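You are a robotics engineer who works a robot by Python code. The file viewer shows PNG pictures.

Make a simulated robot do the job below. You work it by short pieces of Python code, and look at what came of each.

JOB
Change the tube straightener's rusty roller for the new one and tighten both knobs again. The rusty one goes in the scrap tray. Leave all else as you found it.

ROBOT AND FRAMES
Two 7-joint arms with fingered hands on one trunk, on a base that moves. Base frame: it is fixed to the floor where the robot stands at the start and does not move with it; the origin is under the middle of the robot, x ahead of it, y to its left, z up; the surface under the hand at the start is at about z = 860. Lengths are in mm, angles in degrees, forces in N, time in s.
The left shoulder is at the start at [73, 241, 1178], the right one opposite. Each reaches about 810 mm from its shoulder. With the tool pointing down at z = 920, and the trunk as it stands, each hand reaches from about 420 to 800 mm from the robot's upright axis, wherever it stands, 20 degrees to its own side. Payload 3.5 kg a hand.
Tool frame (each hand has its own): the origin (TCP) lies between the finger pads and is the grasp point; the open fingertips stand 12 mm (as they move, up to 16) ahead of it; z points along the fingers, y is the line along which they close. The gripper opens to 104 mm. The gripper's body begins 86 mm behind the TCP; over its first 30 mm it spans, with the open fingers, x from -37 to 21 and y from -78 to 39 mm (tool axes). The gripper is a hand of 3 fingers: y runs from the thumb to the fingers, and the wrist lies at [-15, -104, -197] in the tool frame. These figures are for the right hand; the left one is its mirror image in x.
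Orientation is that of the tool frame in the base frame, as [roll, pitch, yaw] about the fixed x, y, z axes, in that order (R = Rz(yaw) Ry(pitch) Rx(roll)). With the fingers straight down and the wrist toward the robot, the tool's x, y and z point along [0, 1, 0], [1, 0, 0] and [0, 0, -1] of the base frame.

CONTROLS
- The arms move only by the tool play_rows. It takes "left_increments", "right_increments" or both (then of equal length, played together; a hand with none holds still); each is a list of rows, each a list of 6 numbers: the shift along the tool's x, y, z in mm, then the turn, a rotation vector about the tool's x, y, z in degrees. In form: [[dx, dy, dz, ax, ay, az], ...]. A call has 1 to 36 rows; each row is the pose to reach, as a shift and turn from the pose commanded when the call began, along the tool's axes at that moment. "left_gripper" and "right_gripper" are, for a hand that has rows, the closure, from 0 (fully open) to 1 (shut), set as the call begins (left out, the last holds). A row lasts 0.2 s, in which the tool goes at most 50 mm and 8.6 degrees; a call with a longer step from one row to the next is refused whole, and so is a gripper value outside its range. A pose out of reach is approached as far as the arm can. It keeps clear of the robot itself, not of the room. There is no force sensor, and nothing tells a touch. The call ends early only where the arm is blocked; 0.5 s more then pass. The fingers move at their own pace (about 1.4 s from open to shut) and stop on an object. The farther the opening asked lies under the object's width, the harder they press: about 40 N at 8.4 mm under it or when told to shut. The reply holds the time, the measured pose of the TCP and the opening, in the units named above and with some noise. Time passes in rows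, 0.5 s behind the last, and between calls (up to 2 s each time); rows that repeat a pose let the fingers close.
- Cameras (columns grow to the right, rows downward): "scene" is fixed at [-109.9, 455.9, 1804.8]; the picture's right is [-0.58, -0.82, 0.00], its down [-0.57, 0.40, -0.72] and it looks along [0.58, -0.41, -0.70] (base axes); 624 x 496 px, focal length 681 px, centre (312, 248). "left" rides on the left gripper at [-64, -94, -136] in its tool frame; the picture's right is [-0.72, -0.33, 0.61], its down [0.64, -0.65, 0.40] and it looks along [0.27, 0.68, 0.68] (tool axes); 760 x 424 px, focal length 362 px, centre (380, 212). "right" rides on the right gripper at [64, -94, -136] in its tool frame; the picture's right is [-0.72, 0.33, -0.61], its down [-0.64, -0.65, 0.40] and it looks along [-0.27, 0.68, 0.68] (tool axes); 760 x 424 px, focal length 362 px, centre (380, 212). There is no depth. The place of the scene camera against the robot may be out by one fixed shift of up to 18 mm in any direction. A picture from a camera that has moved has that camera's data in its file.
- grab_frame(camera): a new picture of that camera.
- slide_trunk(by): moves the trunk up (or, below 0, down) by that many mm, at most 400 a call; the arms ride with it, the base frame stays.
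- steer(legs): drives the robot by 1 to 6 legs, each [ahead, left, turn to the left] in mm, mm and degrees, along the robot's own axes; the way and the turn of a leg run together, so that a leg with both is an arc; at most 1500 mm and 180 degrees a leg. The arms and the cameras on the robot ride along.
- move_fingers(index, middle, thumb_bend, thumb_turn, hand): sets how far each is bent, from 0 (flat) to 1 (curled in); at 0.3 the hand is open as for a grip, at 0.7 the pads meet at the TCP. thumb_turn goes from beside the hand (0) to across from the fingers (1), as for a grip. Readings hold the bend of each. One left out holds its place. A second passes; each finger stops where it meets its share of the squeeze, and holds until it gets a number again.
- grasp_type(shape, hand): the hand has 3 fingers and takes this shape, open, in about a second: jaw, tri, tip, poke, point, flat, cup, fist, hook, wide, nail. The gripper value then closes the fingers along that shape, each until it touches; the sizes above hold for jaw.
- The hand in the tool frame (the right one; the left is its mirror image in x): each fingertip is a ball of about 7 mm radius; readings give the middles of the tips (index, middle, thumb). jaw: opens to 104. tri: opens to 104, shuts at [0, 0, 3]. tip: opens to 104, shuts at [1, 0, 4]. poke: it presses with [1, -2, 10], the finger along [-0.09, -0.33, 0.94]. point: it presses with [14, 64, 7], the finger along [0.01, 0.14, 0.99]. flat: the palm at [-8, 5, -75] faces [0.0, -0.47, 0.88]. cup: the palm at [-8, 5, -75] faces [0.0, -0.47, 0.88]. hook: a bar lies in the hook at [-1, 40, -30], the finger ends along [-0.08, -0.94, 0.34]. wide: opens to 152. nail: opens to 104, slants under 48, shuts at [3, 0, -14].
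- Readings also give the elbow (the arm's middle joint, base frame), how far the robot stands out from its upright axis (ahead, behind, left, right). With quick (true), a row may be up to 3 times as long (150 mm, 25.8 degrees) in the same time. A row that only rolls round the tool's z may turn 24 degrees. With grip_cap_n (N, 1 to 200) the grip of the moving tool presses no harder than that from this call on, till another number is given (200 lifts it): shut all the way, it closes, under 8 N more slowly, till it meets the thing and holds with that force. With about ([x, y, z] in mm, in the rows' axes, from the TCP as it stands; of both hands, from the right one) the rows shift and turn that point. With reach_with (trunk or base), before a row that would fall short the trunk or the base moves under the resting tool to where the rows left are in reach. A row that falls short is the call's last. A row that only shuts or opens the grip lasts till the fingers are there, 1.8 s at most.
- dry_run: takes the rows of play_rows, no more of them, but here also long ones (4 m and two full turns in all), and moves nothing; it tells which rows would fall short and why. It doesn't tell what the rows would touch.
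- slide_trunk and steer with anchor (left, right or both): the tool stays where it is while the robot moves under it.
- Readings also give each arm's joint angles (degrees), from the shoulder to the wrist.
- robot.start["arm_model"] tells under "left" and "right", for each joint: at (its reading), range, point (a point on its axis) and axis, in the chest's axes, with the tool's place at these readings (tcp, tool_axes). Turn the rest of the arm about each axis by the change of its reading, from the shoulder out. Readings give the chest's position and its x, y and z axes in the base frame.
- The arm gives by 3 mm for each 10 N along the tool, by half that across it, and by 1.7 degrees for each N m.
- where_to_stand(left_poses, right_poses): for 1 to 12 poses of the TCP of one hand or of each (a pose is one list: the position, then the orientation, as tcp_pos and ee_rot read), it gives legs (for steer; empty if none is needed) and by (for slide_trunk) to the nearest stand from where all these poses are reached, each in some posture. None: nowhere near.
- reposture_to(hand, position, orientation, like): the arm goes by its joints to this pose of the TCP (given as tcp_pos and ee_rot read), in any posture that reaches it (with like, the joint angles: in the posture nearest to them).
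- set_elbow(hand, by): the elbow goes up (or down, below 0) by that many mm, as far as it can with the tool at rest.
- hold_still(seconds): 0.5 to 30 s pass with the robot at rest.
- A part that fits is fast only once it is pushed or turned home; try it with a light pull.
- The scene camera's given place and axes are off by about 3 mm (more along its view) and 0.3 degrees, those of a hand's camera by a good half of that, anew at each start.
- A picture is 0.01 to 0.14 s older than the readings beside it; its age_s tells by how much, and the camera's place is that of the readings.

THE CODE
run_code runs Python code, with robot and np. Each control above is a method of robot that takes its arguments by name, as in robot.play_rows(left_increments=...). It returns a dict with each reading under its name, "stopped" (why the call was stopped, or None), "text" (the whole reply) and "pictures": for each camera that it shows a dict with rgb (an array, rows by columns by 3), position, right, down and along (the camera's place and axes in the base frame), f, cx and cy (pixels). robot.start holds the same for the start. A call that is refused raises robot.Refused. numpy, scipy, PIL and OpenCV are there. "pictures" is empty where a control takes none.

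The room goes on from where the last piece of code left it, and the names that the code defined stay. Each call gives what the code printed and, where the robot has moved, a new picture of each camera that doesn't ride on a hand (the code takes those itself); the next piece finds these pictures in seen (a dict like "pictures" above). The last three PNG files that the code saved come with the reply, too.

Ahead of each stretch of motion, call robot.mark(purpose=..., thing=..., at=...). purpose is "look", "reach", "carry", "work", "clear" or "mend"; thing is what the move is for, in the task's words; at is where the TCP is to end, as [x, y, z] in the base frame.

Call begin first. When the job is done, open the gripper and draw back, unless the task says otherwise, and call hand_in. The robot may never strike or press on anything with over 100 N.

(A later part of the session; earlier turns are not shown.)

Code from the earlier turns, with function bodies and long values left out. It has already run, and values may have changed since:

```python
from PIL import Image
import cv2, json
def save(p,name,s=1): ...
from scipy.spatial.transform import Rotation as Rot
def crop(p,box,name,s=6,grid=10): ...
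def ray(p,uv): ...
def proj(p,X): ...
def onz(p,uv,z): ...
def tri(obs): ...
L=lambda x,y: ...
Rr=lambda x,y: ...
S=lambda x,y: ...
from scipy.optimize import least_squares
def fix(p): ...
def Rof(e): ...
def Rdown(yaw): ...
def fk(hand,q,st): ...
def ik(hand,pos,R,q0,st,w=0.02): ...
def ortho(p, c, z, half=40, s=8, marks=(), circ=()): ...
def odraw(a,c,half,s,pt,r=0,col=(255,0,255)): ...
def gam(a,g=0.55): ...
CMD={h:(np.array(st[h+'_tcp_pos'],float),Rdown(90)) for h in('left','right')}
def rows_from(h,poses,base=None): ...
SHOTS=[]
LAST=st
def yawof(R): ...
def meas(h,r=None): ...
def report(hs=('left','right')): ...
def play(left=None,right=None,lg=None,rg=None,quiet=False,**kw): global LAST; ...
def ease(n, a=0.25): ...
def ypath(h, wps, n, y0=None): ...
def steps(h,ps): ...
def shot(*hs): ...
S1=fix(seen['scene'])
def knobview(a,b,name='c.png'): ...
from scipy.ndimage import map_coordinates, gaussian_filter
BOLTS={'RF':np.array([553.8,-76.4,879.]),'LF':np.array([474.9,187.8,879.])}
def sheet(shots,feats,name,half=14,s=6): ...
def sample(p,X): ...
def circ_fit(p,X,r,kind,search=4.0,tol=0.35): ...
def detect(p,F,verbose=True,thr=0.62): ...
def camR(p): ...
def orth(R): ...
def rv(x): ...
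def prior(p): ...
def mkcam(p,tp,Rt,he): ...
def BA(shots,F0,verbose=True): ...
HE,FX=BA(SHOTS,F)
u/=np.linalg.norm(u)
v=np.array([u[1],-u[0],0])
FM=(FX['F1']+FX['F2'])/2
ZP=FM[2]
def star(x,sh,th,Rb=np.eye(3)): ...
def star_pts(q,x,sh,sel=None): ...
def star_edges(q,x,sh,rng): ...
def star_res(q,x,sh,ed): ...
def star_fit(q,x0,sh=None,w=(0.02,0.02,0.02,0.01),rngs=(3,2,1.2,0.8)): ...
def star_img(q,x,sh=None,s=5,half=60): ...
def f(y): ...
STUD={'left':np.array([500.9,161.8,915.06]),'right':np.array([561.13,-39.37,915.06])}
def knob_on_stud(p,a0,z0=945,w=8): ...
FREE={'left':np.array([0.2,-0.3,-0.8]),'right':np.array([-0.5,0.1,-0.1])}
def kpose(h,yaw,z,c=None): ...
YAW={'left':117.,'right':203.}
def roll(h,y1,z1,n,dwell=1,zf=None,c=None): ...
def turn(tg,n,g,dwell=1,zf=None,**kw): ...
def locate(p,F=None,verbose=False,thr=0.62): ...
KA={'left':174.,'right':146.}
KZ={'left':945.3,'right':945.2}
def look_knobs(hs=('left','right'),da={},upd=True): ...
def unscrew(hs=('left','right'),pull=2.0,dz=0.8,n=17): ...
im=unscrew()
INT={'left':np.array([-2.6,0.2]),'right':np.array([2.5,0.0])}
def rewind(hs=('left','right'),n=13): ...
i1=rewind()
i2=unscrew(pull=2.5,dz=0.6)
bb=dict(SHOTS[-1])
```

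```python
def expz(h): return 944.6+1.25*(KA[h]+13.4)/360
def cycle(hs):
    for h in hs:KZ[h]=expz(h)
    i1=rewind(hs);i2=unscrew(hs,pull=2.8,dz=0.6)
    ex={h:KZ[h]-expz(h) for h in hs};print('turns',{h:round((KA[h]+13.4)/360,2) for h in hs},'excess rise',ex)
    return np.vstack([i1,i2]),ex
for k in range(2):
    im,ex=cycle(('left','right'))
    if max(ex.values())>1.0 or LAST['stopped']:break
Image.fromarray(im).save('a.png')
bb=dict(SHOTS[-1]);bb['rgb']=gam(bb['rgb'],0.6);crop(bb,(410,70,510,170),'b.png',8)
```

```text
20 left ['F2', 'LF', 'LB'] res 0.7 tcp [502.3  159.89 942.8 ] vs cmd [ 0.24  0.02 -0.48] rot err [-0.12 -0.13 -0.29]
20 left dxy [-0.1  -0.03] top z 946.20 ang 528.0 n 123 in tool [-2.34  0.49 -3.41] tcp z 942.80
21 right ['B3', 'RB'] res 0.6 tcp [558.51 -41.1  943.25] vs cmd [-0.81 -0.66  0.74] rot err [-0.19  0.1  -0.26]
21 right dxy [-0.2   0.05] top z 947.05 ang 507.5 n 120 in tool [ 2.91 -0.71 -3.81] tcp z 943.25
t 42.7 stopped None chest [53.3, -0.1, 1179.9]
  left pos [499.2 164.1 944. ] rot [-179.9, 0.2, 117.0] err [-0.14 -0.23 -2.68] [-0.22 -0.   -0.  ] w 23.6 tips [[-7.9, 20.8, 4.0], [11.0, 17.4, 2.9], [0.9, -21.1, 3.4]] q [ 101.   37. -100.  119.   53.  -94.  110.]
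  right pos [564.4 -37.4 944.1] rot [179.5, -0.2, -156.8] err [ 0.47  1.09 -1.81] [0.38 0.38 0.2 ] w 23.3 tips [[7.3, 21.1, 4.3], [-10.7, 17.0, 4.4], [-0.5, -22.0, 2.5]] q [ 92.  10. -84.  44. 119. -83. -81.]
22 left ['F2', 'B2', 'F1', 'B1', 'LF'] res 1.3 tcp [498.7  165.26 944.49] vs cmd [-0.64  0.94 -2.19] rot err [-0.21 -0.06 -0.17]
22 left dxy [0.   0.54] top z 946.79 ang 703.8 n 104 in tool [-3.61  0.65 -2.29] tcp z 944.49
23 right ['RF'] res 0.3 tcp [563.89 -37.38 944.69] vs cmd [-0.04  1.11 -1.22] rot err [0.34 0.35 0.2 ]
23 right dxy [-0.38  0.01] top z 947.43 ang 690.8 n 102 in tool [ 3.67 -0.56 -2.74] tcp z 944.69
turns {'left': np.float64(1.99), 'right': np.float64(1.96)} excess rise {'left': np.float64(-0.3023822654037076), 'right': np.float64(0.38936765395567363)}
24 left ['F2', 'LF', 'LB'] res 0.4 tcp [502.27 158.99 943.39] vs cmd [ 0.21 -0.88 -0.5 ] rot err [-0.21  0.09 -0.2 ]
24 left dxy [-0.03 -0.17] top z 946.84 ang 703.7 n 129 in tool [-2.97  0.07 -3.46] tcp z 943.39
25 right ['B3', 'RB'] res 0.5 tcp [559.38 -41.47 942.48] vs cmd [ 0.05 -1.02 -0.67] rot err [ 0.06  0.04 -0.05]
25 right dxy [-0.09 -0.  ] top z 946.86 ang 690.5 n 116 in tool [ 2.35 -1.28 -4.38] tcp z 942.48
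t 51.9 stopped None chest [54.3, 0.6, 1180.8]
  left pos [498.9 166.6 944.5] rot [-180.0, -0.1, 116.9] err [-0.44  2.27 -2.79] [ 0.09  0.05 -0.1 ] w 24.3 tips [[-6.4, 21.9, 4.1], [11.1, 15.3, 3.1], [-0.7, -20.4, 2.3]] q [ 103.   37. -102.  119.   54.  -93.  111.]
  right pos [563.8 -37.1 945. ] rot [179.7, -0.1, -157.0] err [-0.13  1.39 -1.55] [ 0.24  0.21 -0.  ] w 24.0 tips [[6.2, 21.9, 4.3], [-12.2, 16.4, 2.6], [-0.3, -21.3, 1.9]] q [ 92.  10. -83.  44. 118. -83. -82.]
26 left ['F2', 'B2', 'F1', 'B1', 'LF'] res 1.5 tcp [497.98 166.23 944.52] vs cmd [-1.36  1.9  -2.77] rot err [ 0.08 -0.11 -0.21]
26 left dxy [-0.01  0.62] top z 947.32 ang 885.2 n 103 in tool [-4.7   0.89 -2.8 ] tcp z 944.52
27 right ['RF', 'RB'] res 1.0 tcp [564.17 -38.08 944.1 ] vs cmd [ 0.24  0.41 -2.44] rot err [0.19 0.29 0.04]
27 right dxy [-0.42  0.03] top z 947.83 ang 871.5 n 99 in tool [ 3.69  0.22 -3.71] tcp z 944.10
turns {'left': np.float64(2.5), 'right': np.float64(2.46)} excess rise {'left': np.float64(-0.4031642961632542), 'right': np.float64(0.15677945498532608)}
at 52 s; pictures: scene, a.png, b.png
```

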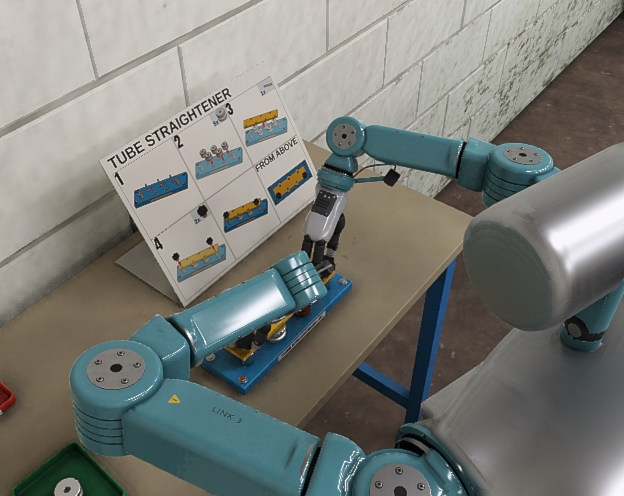

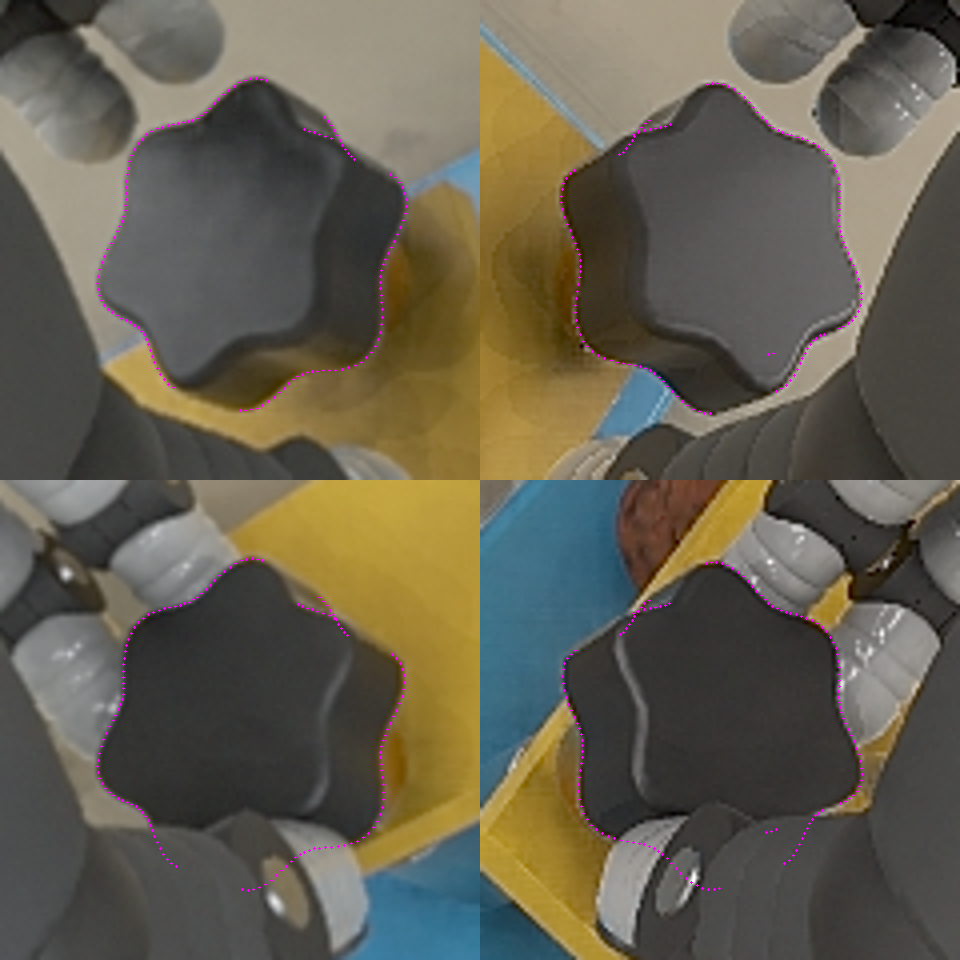

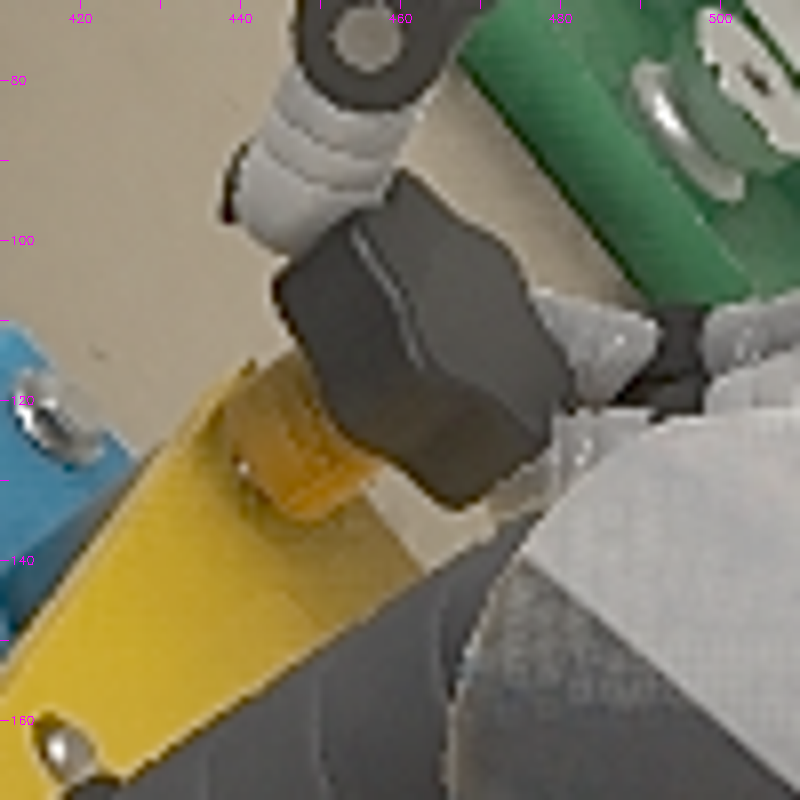

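```python
REL={'left':55,'right':65}
def grip_yaw(h,near): return near+((KA[h]-REL[h]-near+30)%60-30)
def rewind(hs=('left','right'),n=13):
    ST={'left':-60,'right':25}
    turn({h:(grip_yaw(h,ST[h]),KZ[h]-4.0) for h in hs},n,0.48,quiet=True)
    return look_knobs(hs)
for k in range(2):
    im,ex=cycle(('left','right'))
    if max(ex.values())>1.0 or LAST['stopped']:break
Image.fromarray(im).save('a.png')
bb=dict(SHOTS[-1]);bb['rgb']=gam(bb['rgb'],0.6);crop(bb,(410,70,510,170),'b.png',8)
```

```text
28 left ['F2', 'B1', 'LF', 'LB'] res 0.9 tcp [501.07 158.78 943.97] vs cmd [-0.71 -0.95 -0.55] rot err [ 0.24  0.12 -0.13]
28 left dxy [-0.28 -0.39] top z 947.57 ang 885.5 n 126 in tool [-2.64 -0.48 -3.59] tcp z 943.97
29 right ['B3', 'F2', 'RB'] res 0.9 tcp [559.31 -40.63 944.1 ] vs cmd [-0.08 -0.05  0.33] rot err [ 0.12  0.1  -0.1 ]
29 right dxy [-0.28  0.51] top z 948.53 ang 871.4 n 122 in tool [ 2.16 -0.91 -4.42] tcp z 944.10
t 60.8 stopped None chest [54.3, 0.6, 1181.3]
  left pos [499.3 164.9 945.3] rot [179.8, 0.2, 116.9] err [-0.04  0.57 -2.62] [-0.09 -0.27 -0.1 ] w 23.9 tips [[-6.3, 21.1, 4.4], [10.6, 16.6, 2.6], [-0.1, -21.3, 2.9]] q [ 106.   36. -105.  119.   55.  -91.  113.]
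  right pos [563.7 -37.7 945.5] rot [179.8, 0.1, -157.1] err [-0.23  0.79 -1.67] [ 0.22 -0.01 -0.1 ] w 22.8 tips [[6.3, 21.2, 3.8], [-10.1, 17.1, 2.5], [-0.1, -22.2, 2.8]] q [ 92.  10. -84.  46. 119. -82. -81.]
30 left ['F2', 'B2', 'F1', 'B1', 'LF'] res 1.6 tcp [498.84 164.95 945.72] vs cmd [-0.5   0.62 -2.2 ] rot err [-0.11 -0.37 -0.2 ]
30 left dxy [-0.    0.51] top z 948.04 ang 1068.7 n 104 in tool [-3.29  0.65 -2.31] tcp z 945.72
31 right ['RF', 'RB'] res 1.0 tcp [563.7 -37.5 944.9] vs cmd [-0.24  0.99 -2.27] rot err [ 0.22 -0.04 -0.15]
31 right dxy [-0.38  0.01] top z 948.25 ang 1048.2 n 99 in tool [ 3.43 -0.56 -3.36] tcp z 944.90
turns {'left': np.float64(3.01), 'right': np.float64(2.95)} excess rise {'left': np.float64(-0.3142566265810274), 'right': np.float64(-0.04064615481445344)}
32 left ['F2', 'B1', 'LF', 'LB'] res 1.4 tcp [501.36 159.23 944.86] vs cmd [-0.56 -0.57 -0.3 ] rot err [ 0.16 -0.09 -0.11]
32 left dxy [-0.15 -0.41] top z 948.24 ang 1068.5 n 128 in tool [-2.23 -0.31 -3.38] tcp z 944.86
33 right ['B3', 'RB'] res 0.6 tcp [558.9  -41.24 944.44] vs cmd [-0.44 -0.79  0.05] rot err [-0.23  0.19  0.1 ]
33 right dxy [-0.13  0.01] top z 948.47 ang 1050.9 n 123 in tool [ 2.65 -0.89 -4.04] tcp z 944.44
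t 70.1 stopped None chest [54.8, 0.5, 1180.5]
  left pos [499.4 166.5 946.9] rot [-179.8, 0.3, 117.0] err [ 0.06  2.17 -1.66] [-0.36  0.04 -0.  ] w 22.8 tips [[-5.8, 20.6, 3.7], [10.4, 16.8, 2.6], [-0.8, -21.2, 3.1]] q [ 108.   36. -108.  119.   56.  -89.  114.]
  right pos [564.7 -37.7 945.4] rot [179.7, 0.2, -157.1] err [ 0.77  0.79 -2.39] [ 0.35 -0.07 -0.1 ] w 24.0 tips [[5.3, 21.4, 4.0], [-11.3, 16.8, 3.8], [-1.6, -21.9, 3.2]] q [ 93.  10. -86.  46. 120. -82. -81.]
34 left ['F2', 'B2', 'F1', 'B1', 'LF'] res 1.7 tcp [499.21 165.65 946.44] vs cmd [-0.13  1.32 -2.11] rot err [-0.36 -0.12 -0.03]
34 left dxy [0.01 0.61] top z 948.63 ang 1251.1 n 98 in tool [-3.67  0.04 -2.16] tcp z 946.44
35 right ['RF', 'RB'] res 0.9 tcp [564.26 -37.27 945.44] vs cmd [ 0.33  1.22 -2.35] rot err [ 0.38 -0.08 -0.07]
35 right dxy [-0.47  0.  ] top z 948.89 ang 1234.3 n 102 in tool [ 4.11 -0.51 -3.47] tcp z 945.44
turns {'left': np.float64(3.51), 'right': np.float64(3.47)} excess rise {'left': np.float64(-0.36531206985193876), 'right': np.float64(-0.03968306646390829)}
at 70 s; pictures: scene, a.png, b.png
```

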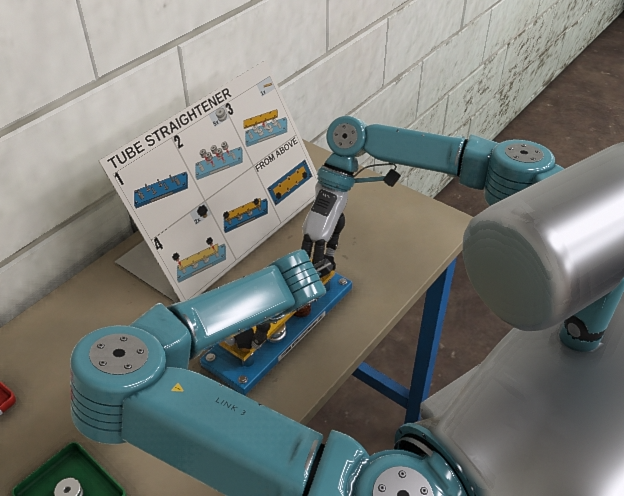

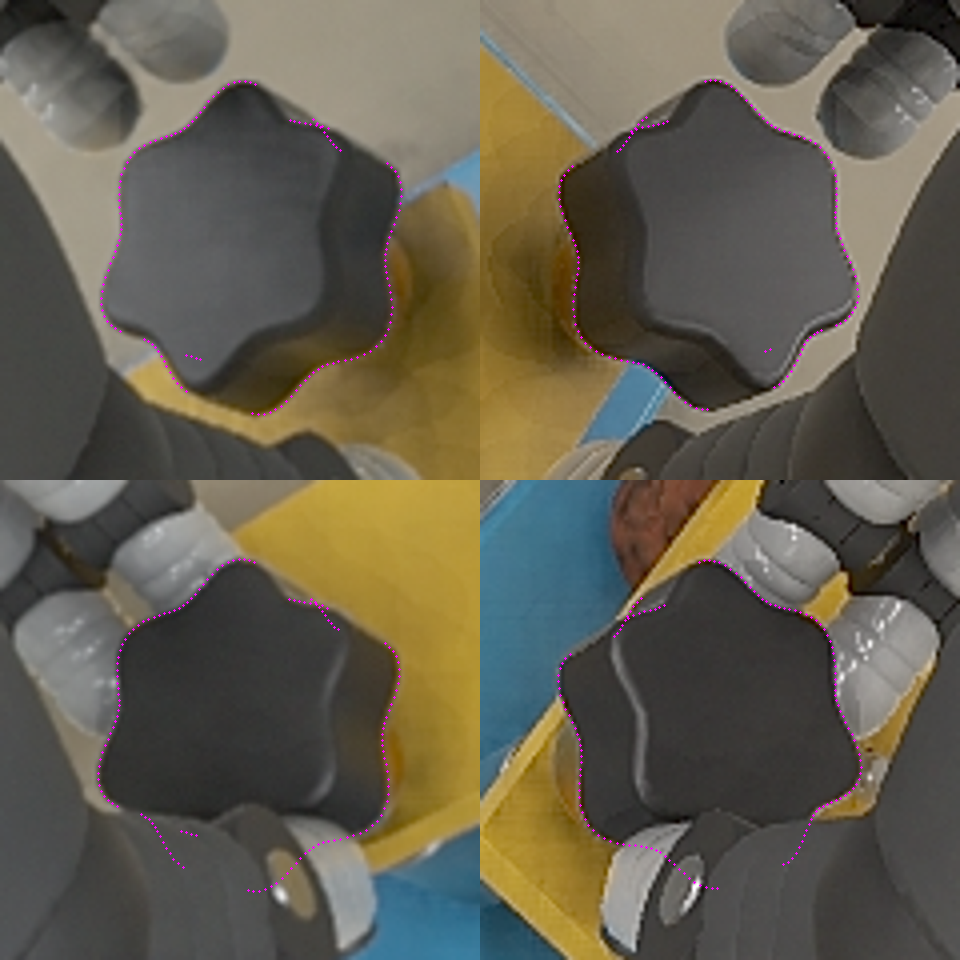

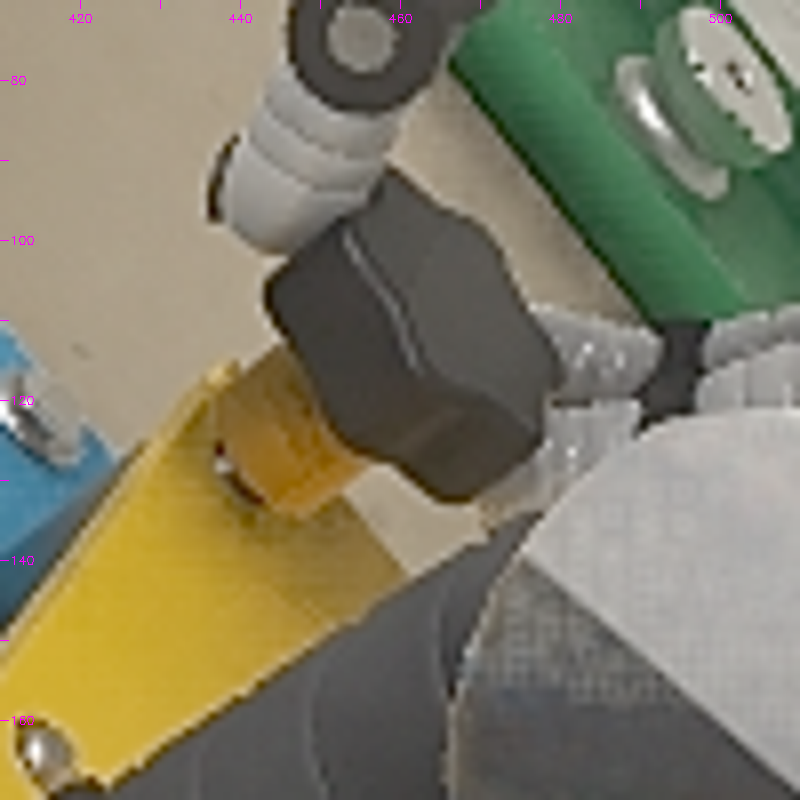

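```python
for k in range(2):
    im,ex=cycle(('left','right'))
    if max(ex.values())>0.8 or LAST['stopped']:break
Image.fromarray(im).save('a.png')
bb=dict(SHOTS[-1]);bb['rgb']=gam(bb['rgb'],0.6);crop(bb,(410,70,510,170),'b.png',8)
```

```text
36 left ['F2', 'B1', 'LF', 'LB'] res 1.4 tcp [501.44 159.66 945.67] vs cmd [-0.58 -0.2  -0.12] rot err [ 0.11 -0.08 -0.06]
36 left dxy [-0.04 -0.06] top z 949.40 ang 1251.2 n 129 in tool [-2.13 -0.4  -3.73] tcp z 945.67
37 right ['B3', 'F2', 'RB'] res 1.0 tcp [559.   -41.74 944.54] vs cmd [-0.45 -1.05 -0.49] rot err [-0.09 -0.11 -0.26]
37 right dxy [-0.31  0.46] top z 949.64 ang 1234.1 n 120 in tool [ 2.97 -1.58 -5.09] tcp z 944.54
t 79.1 stopped None chest [53.8, -0.7, 1180.5]
  left pos [499.5 165.3 945.4] rot [-179.8, 0.0, 116.8] err [ 0.16  0.97 -3.79] [-0.09  0.18 -0.2 ] w 24.1 tips [[-7.7, 21.6, 4.6], [11.1, 18.2, 3.6], [1.2, -20.8, 2.9]] q [ 111.   35. -111.  119.   58.  -87.  115.]
  right pos [564.4 -38.2 946.2] rot [179.5, 0.0, -156.7] err [ 0.47  0.29 -2.23] [0.46 0.2  0.3 ] w 23.9 tips [[7.4, 21.3, 3.1], [-11.7, 18.6, 2.5], [-2.2, -20.1, 1.6]] q [ 94.  10. -87.  45. 122. -82. -82.]
38 left ['F2', 'B2', 'F1', 'B1', 'LF'] res 1.3 tcp [499.12 164.84 946.64] vs cmd [-0.22  0.52 -2.55] rot err [-0.17 -0.07 -0.39]
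38 left dxy [0.01 0.52] top z 949.17 ang 1426.1 n 101 in tool [-3.06  0.46 -2.53] tcp z 946.64
39 right ['RF', 'RB'] res 1.3 tcp [563.96 -38.37 945.93] vs cmd [ 0.03  0.12 -2.5 ] rot err [0.43 0.18 0.21]
39 right dxy [-0.47  0.01] top z 949.72 ang 1414.1 n 105 in tool [ 3.42  0.42 -3.79] tcp z 945.93
turns {'left': np.float64(4.0), 'right': np.float64(3.97)} excess rise {'left': np.float64(-0.4274845142498407), 'right': np.float64(0.16569085849755538)}
40 left ['F2', 'B1', 'LF', 'LB'] res 1.4 tcp [501.67 158.77 945.76] vs cmd [-0.15 -0.98 -0.64] rot err [ 0.26  0.14 -0.46]
40 left dxy [-0.29 -0.46] top z 949.21 ang 1426.3 n 126 in tool [-2.8   0.08 -3.43] tcp z 945.76
41 right ['B3', 'F2', 'RB'] res 0.9 tcp [559.42 -40.72 946.23] vs cmd [-0.03 -0.04  0.57] rot err [-0.05 -0.01 -0.37]
41 right dxy [-0.37  0.48] top z 950.33 ang 1414.3 n 113 in tool [ 2.06 -0.96 -4.1 ] tcp z 946.23
t 88.4 stopped None chest [53.1, -0.3, 1182.4]
  left pos [499.8 164.5 948.6] rot [179.8, 0.2, 116.7] err [ 0.46  0.17 -1.2 ] [-0.09 -0.27 -0.3 ] w 24.3 tips [[-6.0, 22.4, 4.0], [11.3, 18.2, 3.2], [0.2, -19.9, 3.3]] q [ 113.   34. -113.  119.   58.  -86.  116.]
  right pos [563.6 -39.3 949.1] rot [179.9, 0.3, -157.0] err [-0.33 -0.81  0.04] [ 0.21 -0.24  0.  ] w 23.1 tips [[6.5, 21.9, 4.4], [-11.5, 16.8, 3.5], [-0.2, -21.3, 1.4]] q [ 94.  10. -86.  46. 121. -82. -81.]
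42 left ['F2', 'B2', 'F1', 'B1', 'LF'] res 2.0 tcp [499.53 164.34 949.71] vs cmd [ 0.18  0.02 -0.08] rot err [-0.19 -0.39 -0.33]
42 left dxy [ 1.26 -0.02] top z 952.63 ang 1610.1 n 96 in tool [-3.49  1.22 -2.89] tcp z 949.71
43 right ['RF'] res 0.4 tcp [563.44 -37.89 949.17] vs cmd [-0.49  0.61  0.12] rot err [ 0.2  -0.18  0.01]
43 right dxy [-1.45  0.47] top z 952.57 ang 1593.1 n 99 in tool [ 3.84  0.54 -3.41] tcp z 949.17
turns {'left': np.float64(4.51), 'right': np.float64(4.46)} excess rise {'left': np.float64(2.39447574747453), 'right': np.float64(2.3894631755713363)}
at 88 s; pictures: scene, a.png, b.png
```

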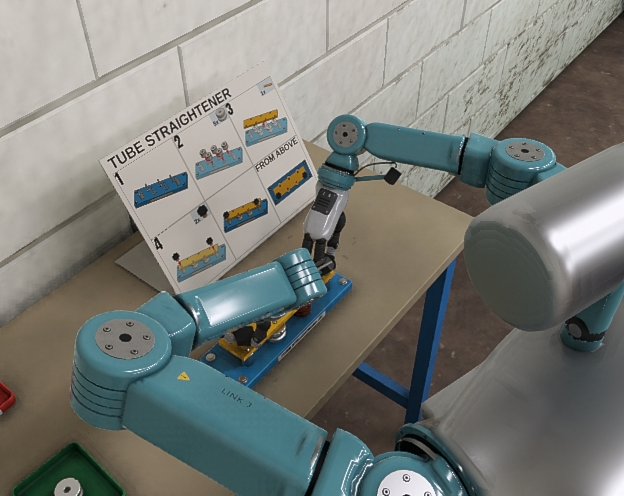

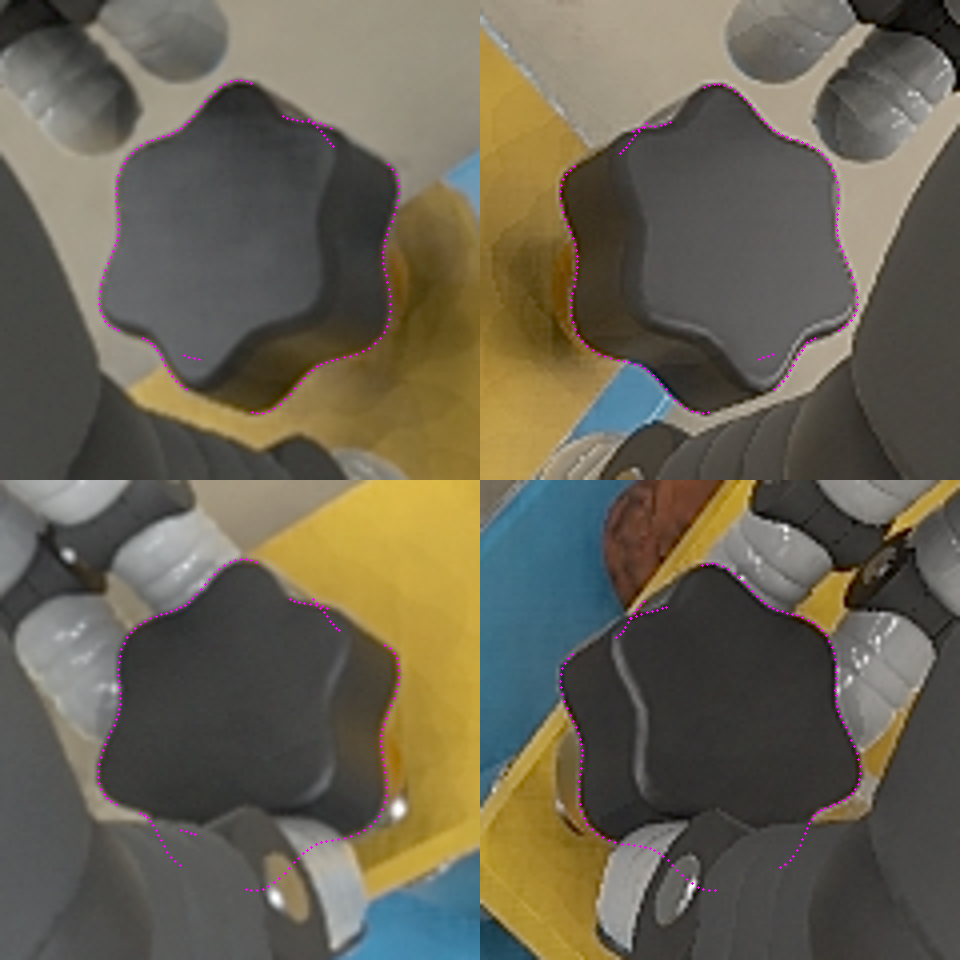

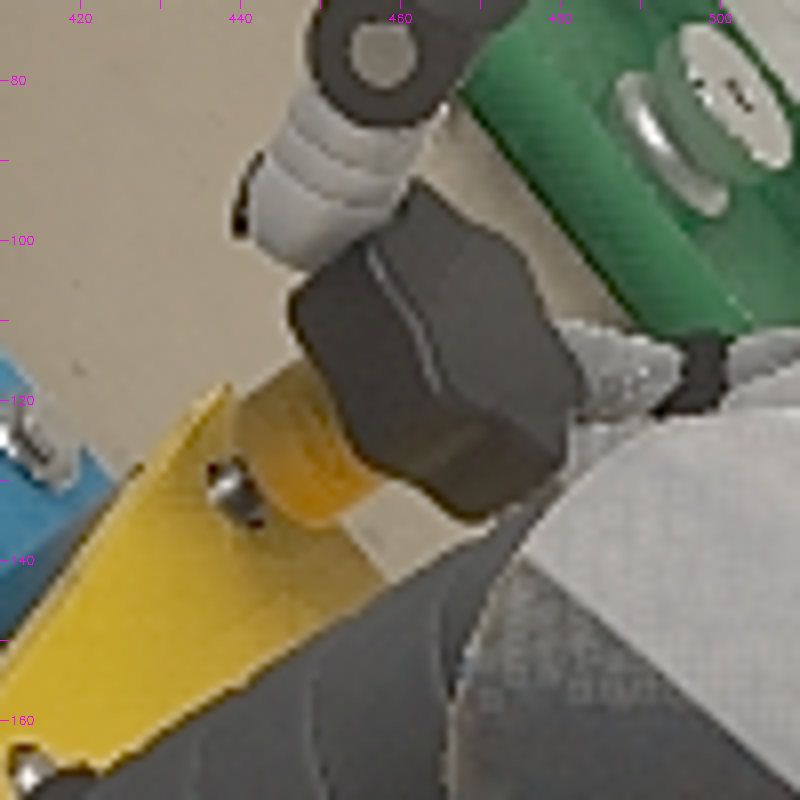

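```python
def sweep(pa,pb,c,zs,half=25):
    out=[]
    for z in zs:
        A=[ortho(p,c,z,half,2).astype(float).mean(-1) for p in(pa,pb)]
        A=[gaussian_filter(a,1.2)-gaussian_filter(a,8) for a in A];A=[a[8:-8,8:-8] for a in A]
        out.append((A[0]*A[1]).sum()/np.sqrt((A[0]**2).sum()*(A[1]**2).sum()))
    i=int(np.argmax(out));return zs[i],round(out[i],2)
zs=np.arange(850,872,0.25)
f=lambda i:SHOTS[i]['fit']
c=onz(f(1),(310,205),860);print(c,[sweep(f(1),f(j),c,zs) for j in(3,5,13)])
c=onz(f(0),(440,326),860);print(c,[sweep(f(0),f(j),c,zs) for j in(2,4,12)])
a=np.hstack([ortho(f(0),(560,330),860,(250,170),1.6),ortho(S1,(560,330),860,(250,170),1.6)]);Image.fromarray(a).save('a.png')
a=np.hstack([ortho(f(1),(600,-170),860,(250,170),1.6),ortho(S1,(600,-170),860,(250,170),1.6)]);Image.fromarray(a).save('b.png')
```

```text
[ 645.47 -138.01  860.  ] [(np.float64(859.5), np.float64(0.58)), (np.float64(859.75), np.float64(0.12)), (np.float64(860.5), np.float64(0.95))]
[533.34 268.69 860.  ] [(np.float64(860.75), np.float64(0.2)), (np.float64(861.25), np.float64(0.18)), (np.float64(861.75), np.float64(0.04))]
at 88 s; pictures: a.png, b.png
```

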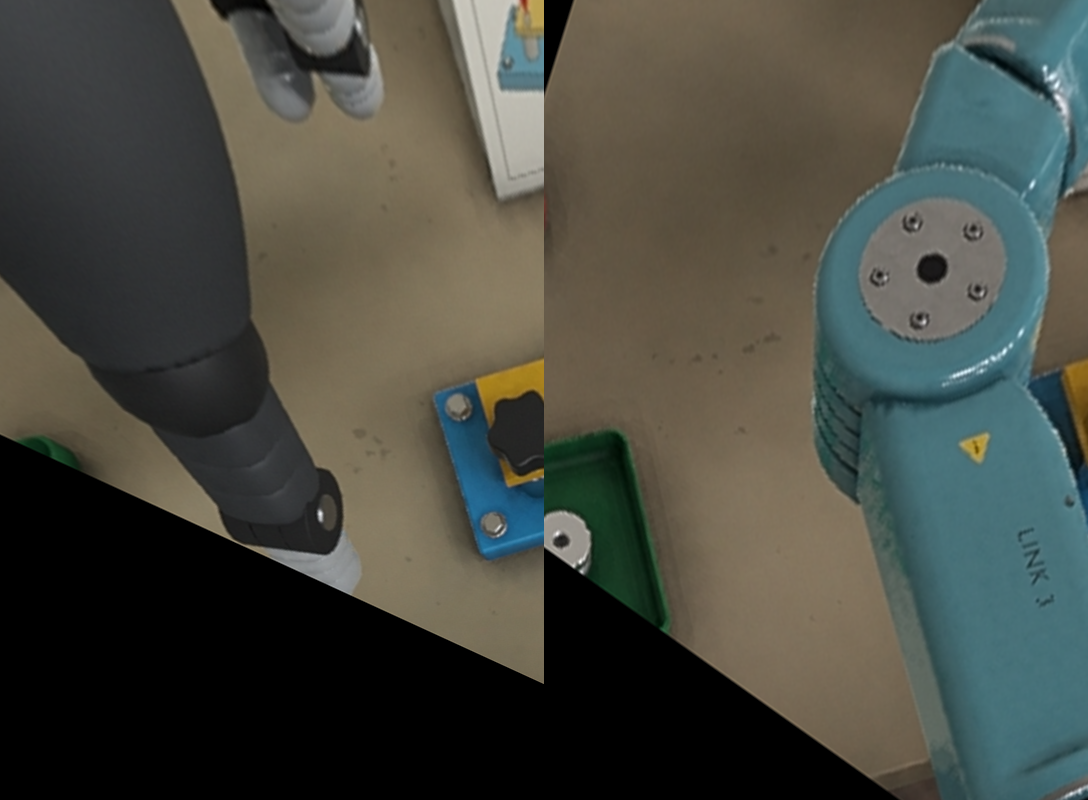

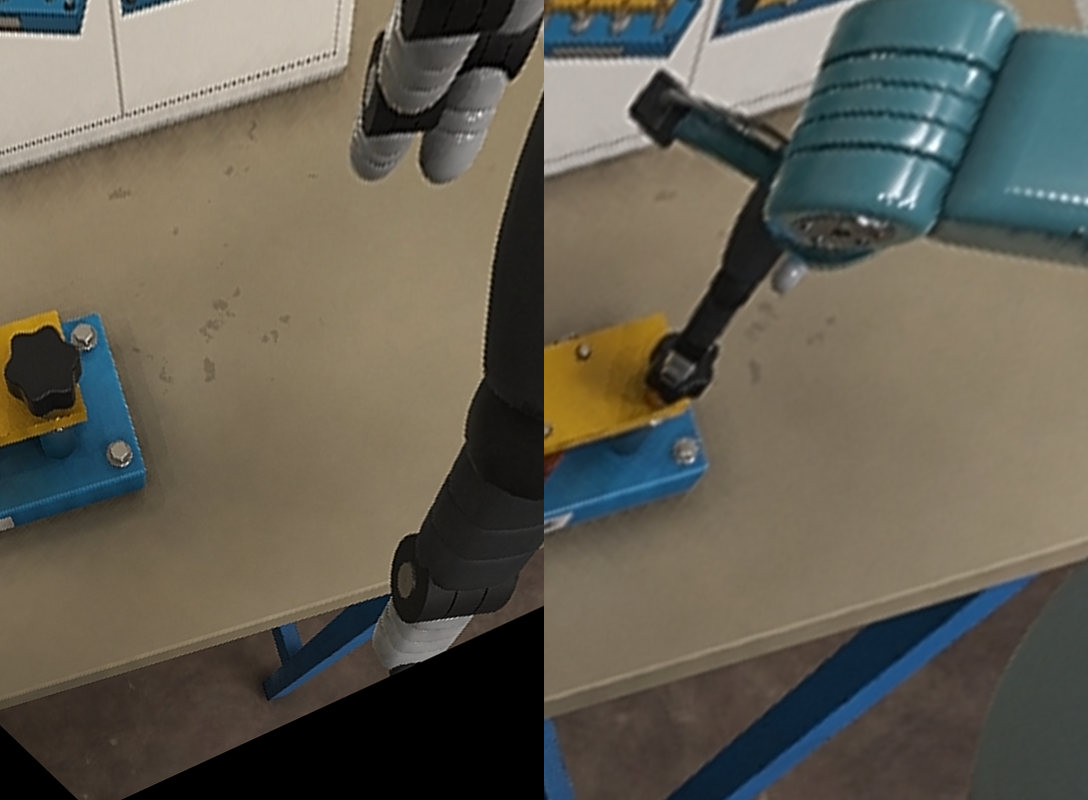

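```python
FREE={'left':np.array([0.,-0.3,-0.25]),'right':np.array([-0.4,0.1,0.1])}
ZT=860.4
PARK={'left':np.array([500.,290]),'right':np.array([565.,-168])}
def cur(h):return CMD[h][0].copy()
def up(h,d):return cur(h)+[0,0,d]
zd=ZT+29.5-3.1-0.4
wl=[(up('left',22),117,0.17),(np.r_[500,225,985],112,0.42),(np.r_[PARK['left'],925],103,0.72),(np.r_[PARK['left'],zd+6+0.25],103,0.87),(np.r_[PARK['left'],zd+0.25],103,1)]
wr=[(up('right',22),203,0.17),(np.r_[564,-103,985],180,0.42),(np.r_[PARK['right'],925],143,0.72),(np.r_[PARK['right'],zd+6-0.3],143,0.87),(np.r_[PARK['right'],zd-0.3],143,1)]
pl=ypath('left',wl,20);pr=ypath('right',wr,20)
print(steps('left',pl),steps('right',pr));print(np.array([p for p,R in pl]))
d=robot.dry_run(left_increments=rows_from('left',pl),right_increments=rows_from('right',pr));print(d['text'])
if d['text'].startswith('every row'):
    robot.mark(purpose='carry',thing='both knobs (stand on the bench)',at=[500,290,886])
    play(pl,pr);YAW={'left':103.,'right':143.}
    ims=[]
    for h in('left','right'):
        p=shot(h);q=locate(p);x,n,_=star_fit(q,np.r_[q['tp']+q['Rt']@np.r_[INT[h]*1.3,-3.1],YAW[h]+REL[h]],w=(0.3,0.3,0.3,0.01));print(x,n,q['Rt'].T@(x[:3]-q['tp']));ims.append(star_img(q,x,s=4));save(p,h+'.png',1.5)
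    Image.fromarray(np.hstack(ims)).save('a.png')
```

```text
(np.float64(22.012359817813422), np.float64(2.4762108229090782)) (np.float64(21.915478148895637), np.float64(10.15165532827261))
[[499.34 164.33 952.02]
 [499.34 164.33 956.12]
 [499.34 164.33 961.76]
 [499.34 164.33 968.09]
 [499.36 165.19 973.45]
 [499.51 175.81 978.08]
 [499.75 193.89 981.96]
 [499.95 213.58 984.44]
 [500.   229.66 984.53]
 [500.   246.66 977.51]
 [500.   264.31 964.44]
 [500.   279.36 948.39]
 [500.   288.59 932.38]
 [500.   290.   918.15]
 [500.   290.   902.33]
 [500.   290.   892.48]
 [500.   290.   889.09]
 [500.   290.   887.33]
 [500.   290.   886.73]
 [500.   290.   886.65]]
every row is in reach
left fingertips at the last pose, as now bent (base frame): [[523.0, 289.0, 882.0], [515.0, 305.0, 883.0], [481.0, 286.0, 883.0]]
right fingertips at the last pose, as now bent (base frame): [[573.0, -146.0, 882.0], [584.0, -161.0, 882.0], [553.0, -185.0, 884.0]]
Traceback (most recent call last):
  File "code27", line 15, in <module>
    play(pl,pr);YAW={'left':103.,'right':143.}
    ~~~~^^^^^^^
  File "code8", line 25, in play
    r=robot.play_rows(**a)
Refused: row 10 steps farther than a row can; nothing moved
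at 88 s; pictures: scene
```

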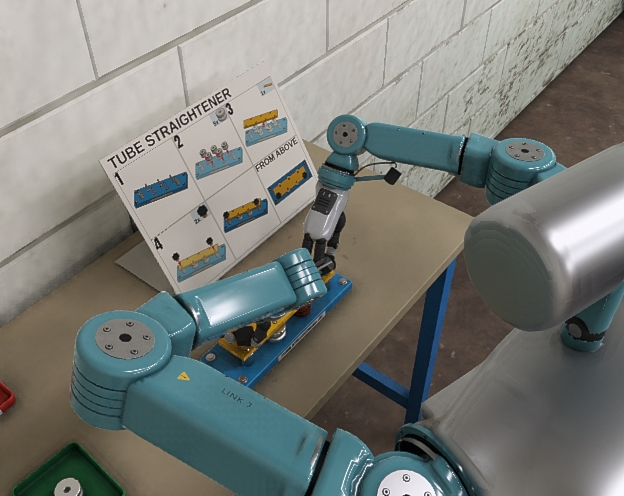

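```python
wl=[(up('left',22),117,0.17),(np.r_[500,225,985],111,0.44),(np.r_[PARK['left'],925],104,0.75),(np.r_[PARK['left'],zd+6+0.25],103,0.90),(np.r_[PARK['left'],zd+0.25],103,1)]
wr=[(up('right',22),200,0.17),(np.r_[564,-103,985],175,0.44),(np.r_[PARK['right'],925],147,0.75),(np.r_[PARK['right'],zd+6-0.3],143,0.90),(np.r_[PARK['right'],zd-0.3],143,1)]
pl=ypath('left',wl,20);pr=ypath('right',wr,20)
print(steps('left',pl),steps('right',pr))
robot.mark(purpose='carry',thing='both knobs (stand on the bench)',at=[500,290,886])
play(pl,pr);YAW={'left':103.,'right':143.}
def held_knob(h,z=-3.1):
    p=shot(h);q=locate(p);x,n,_=star_fit(q,np.r_[q['tp']+q['Rt']@np.r_[INT[h]*1.3,z],YAW[h]+REL[h]],w=(0.3,0.3,0.3,0.01));print(' knob',x,n,'in tool',q['Rt'].T@(x[:3]-q['tp']));save(p,h+'.png',1.5)
    return x,star_img(q,x,s=4)
Image.fromarray(np.hstack([held_knob(h)[1] for h in('left','right')])).save('a.png')
```

```text
(np.float64(21.741902524291696), np.float64(1.8180920196847707)) (np.float64(21.65377061006721), np.float64(7.018228125883542))
t 92.7 stopped None chest [53.7, -0.8, 1179.7]
  left pos [501.  291.  885.6] rot [180.0, 0.2, 103.0] err [ 1.    1.   -1.05] [-0.19 -0.04 -0.  ] w 24.4 tips [[-4.3, 22.3, 4.0], [11.3, 18.2, 3.2], [1.0, -19.9, 1.7]] q [ 110.   60. -123.  121.   42.  -62.   92.]
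  right pos [ 565.3 -167.7  887.8] rot [179.8, 0.1, 143.4] err [0.3 0.3 1.7] [ 0.1 -0.2  0.4] w 23.5 tips [[6.5, 20.3, 3.5], [-11.5, 16.4, 3.1], [-0.6, -20.4, 3.2]] q [  96.   45. -105.   90.   96.  -37.  -12.]
44 left ['LF', 'LB'] res 1.2 tcp [500.05 289.92 886.19] vs cmd [ 0.05 -0.08 -0.46] rot err [-0.24 -0.13  0.02]
 knob [502.33 287.64 888.82 154.59] 95 in tool [-2.75  1.71 -2.61]
45 right ['RF', 'RB'] res 0.5 tcp [ 565.26 -167.92  886.61] vs cmd [0.26 0.08 0.51] rot err [ 0.01 -0.12  0.34]
 knob [ 562.43 -165.37  889.93  212.94] 99 in tool [ 3.79  0.36 -3.33]
at 93 s; pictures: scene, left.png, right.png, a.png
```

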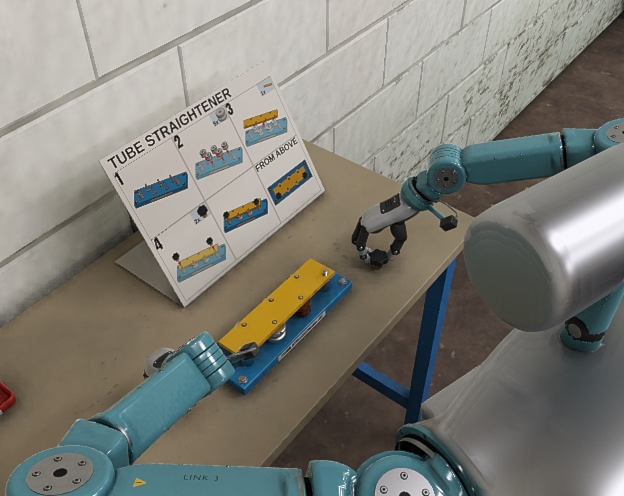

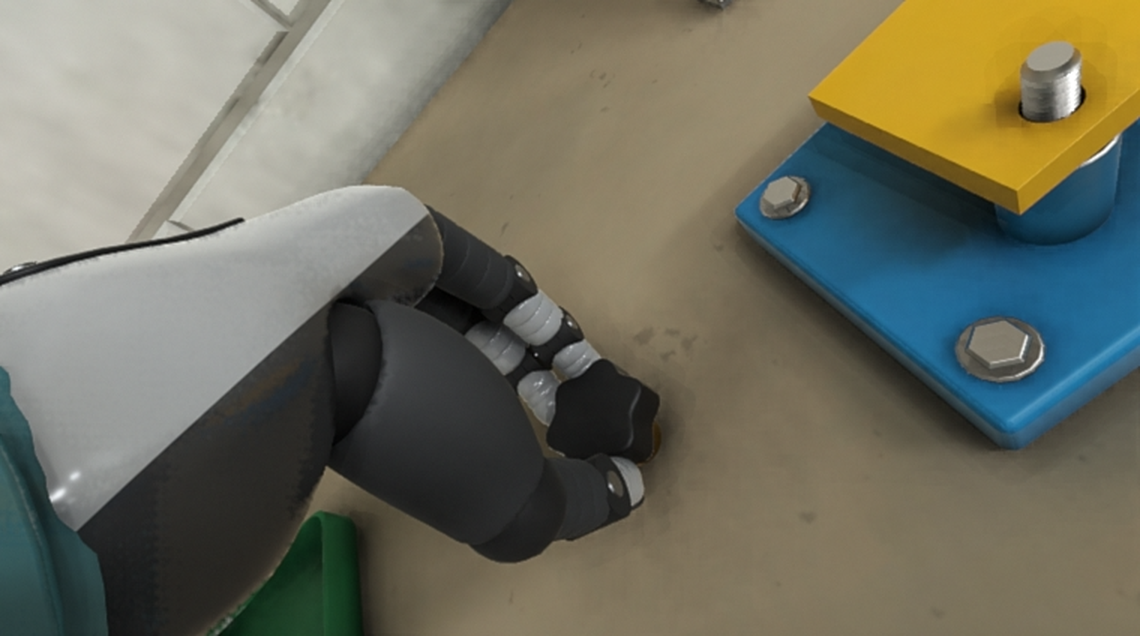

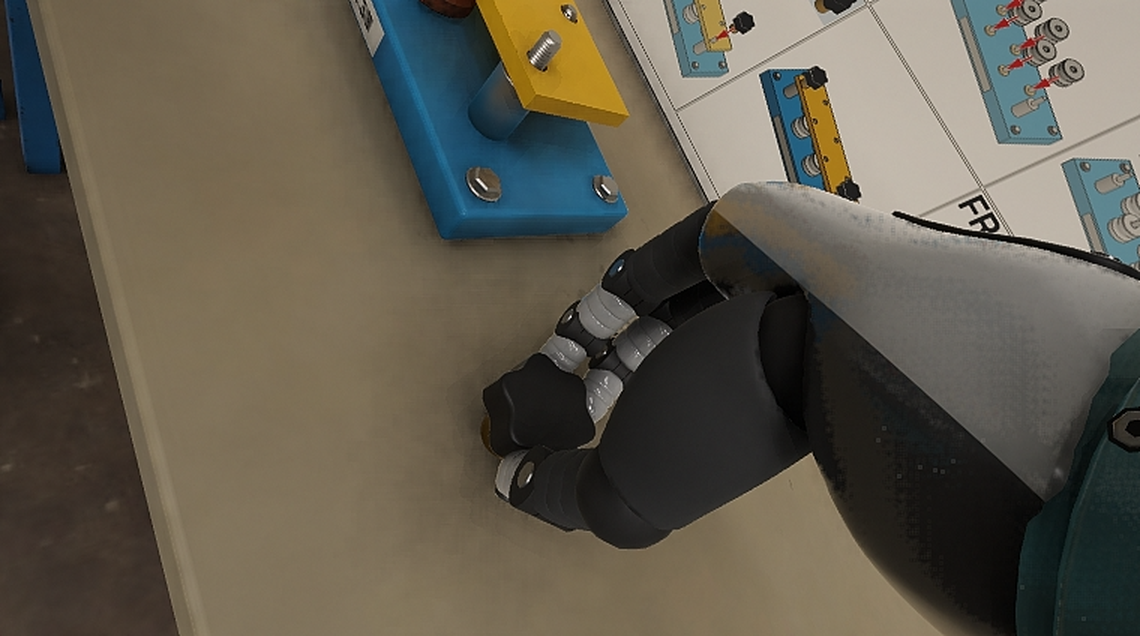

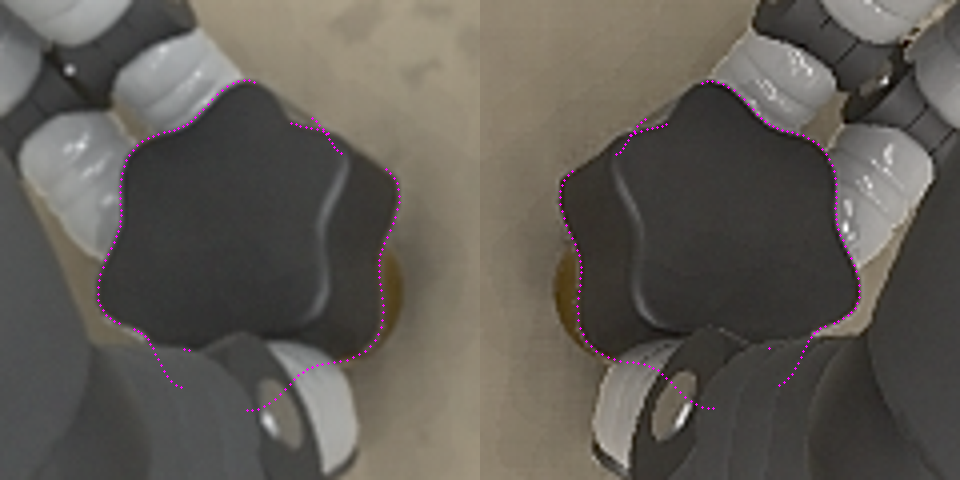

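```python
def overlay(q,curves,box,s=5,g=0.7):
    x0,y0,x1,y1=box
    a=np.array(Image.fromarray(gam(np.asarray(q['rgb']),g)).crop(box).resize(((x1-x0)*s,(y1-y0)*s),Image.BICUBIC))
    for X,col in curves:
        for w in (proj(q,X)-[x0,y0])*s: cv2.circle(a,tuple(np.round(w).astype(int)),1,col,-1)
    return a
def circ(c,z,r,n=60):
    t=np.linspace(0,2*np.pi,n,endpoint=False);return np.stack([c[0]+r*np.cos(t),c[1]+r*np.sin(t),0*t+z],-1)
def line(a,b,n=40):return np.linspace(a,b,n)
M,C,G=(255,0,255),(0,255,255),(0,255,0)
def W(uu,vv,z):return np.r_[(FM+uu*u+vv*v)[:2],z]
def rect(z,U=120,v0=-10,v1=47.5,n=150):
    c=[W(-U,v0,z),W(U,v0,z),W(U,v1,z),W(-U,v1,z)];return np.vstack([line(c[i],c[(i+1)%4],n if i%2==0 else n//4) for i in range(4)])
q=f(44);a=overlay(q,[(rect(ZP),M),(rect(ZP-6),C),(circ(STUD['left'],ZP+9,3.2,30),G),(circ(STUD['left'],ZP,4.5,30),G),(circ(STUD['left'],880.3,10,40),G)],(520,0,760,190),5);Image.fromarray(a).save('a.png')
cv=lambda c:[(circ(c,907,20),M),(circ(c,900,20),G),(circ(c,883,20),C),(rect(ZP,n=100),M),(rect(ZP-6,n=100),C)]
a=overlay(f(10),cv(FX['F1']),(510,190,640,310),6);b_=overlay(f(9),cv(FX['F2']),(130,180,260,300),6)
Image.fromarray(np.hstack([a,b_])).save('b.png')
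a=overlay(f(3),cv(FX['B2']),(0,250,130,370),6);b_=overlay(f(11),cv(FX['F1']),(340,110,470,230),6)
Image.fromarray(np.hstack([a,b_])).save('c.png')
```

```text
at 93 s; pictures: a.png, b.png, c.png
```

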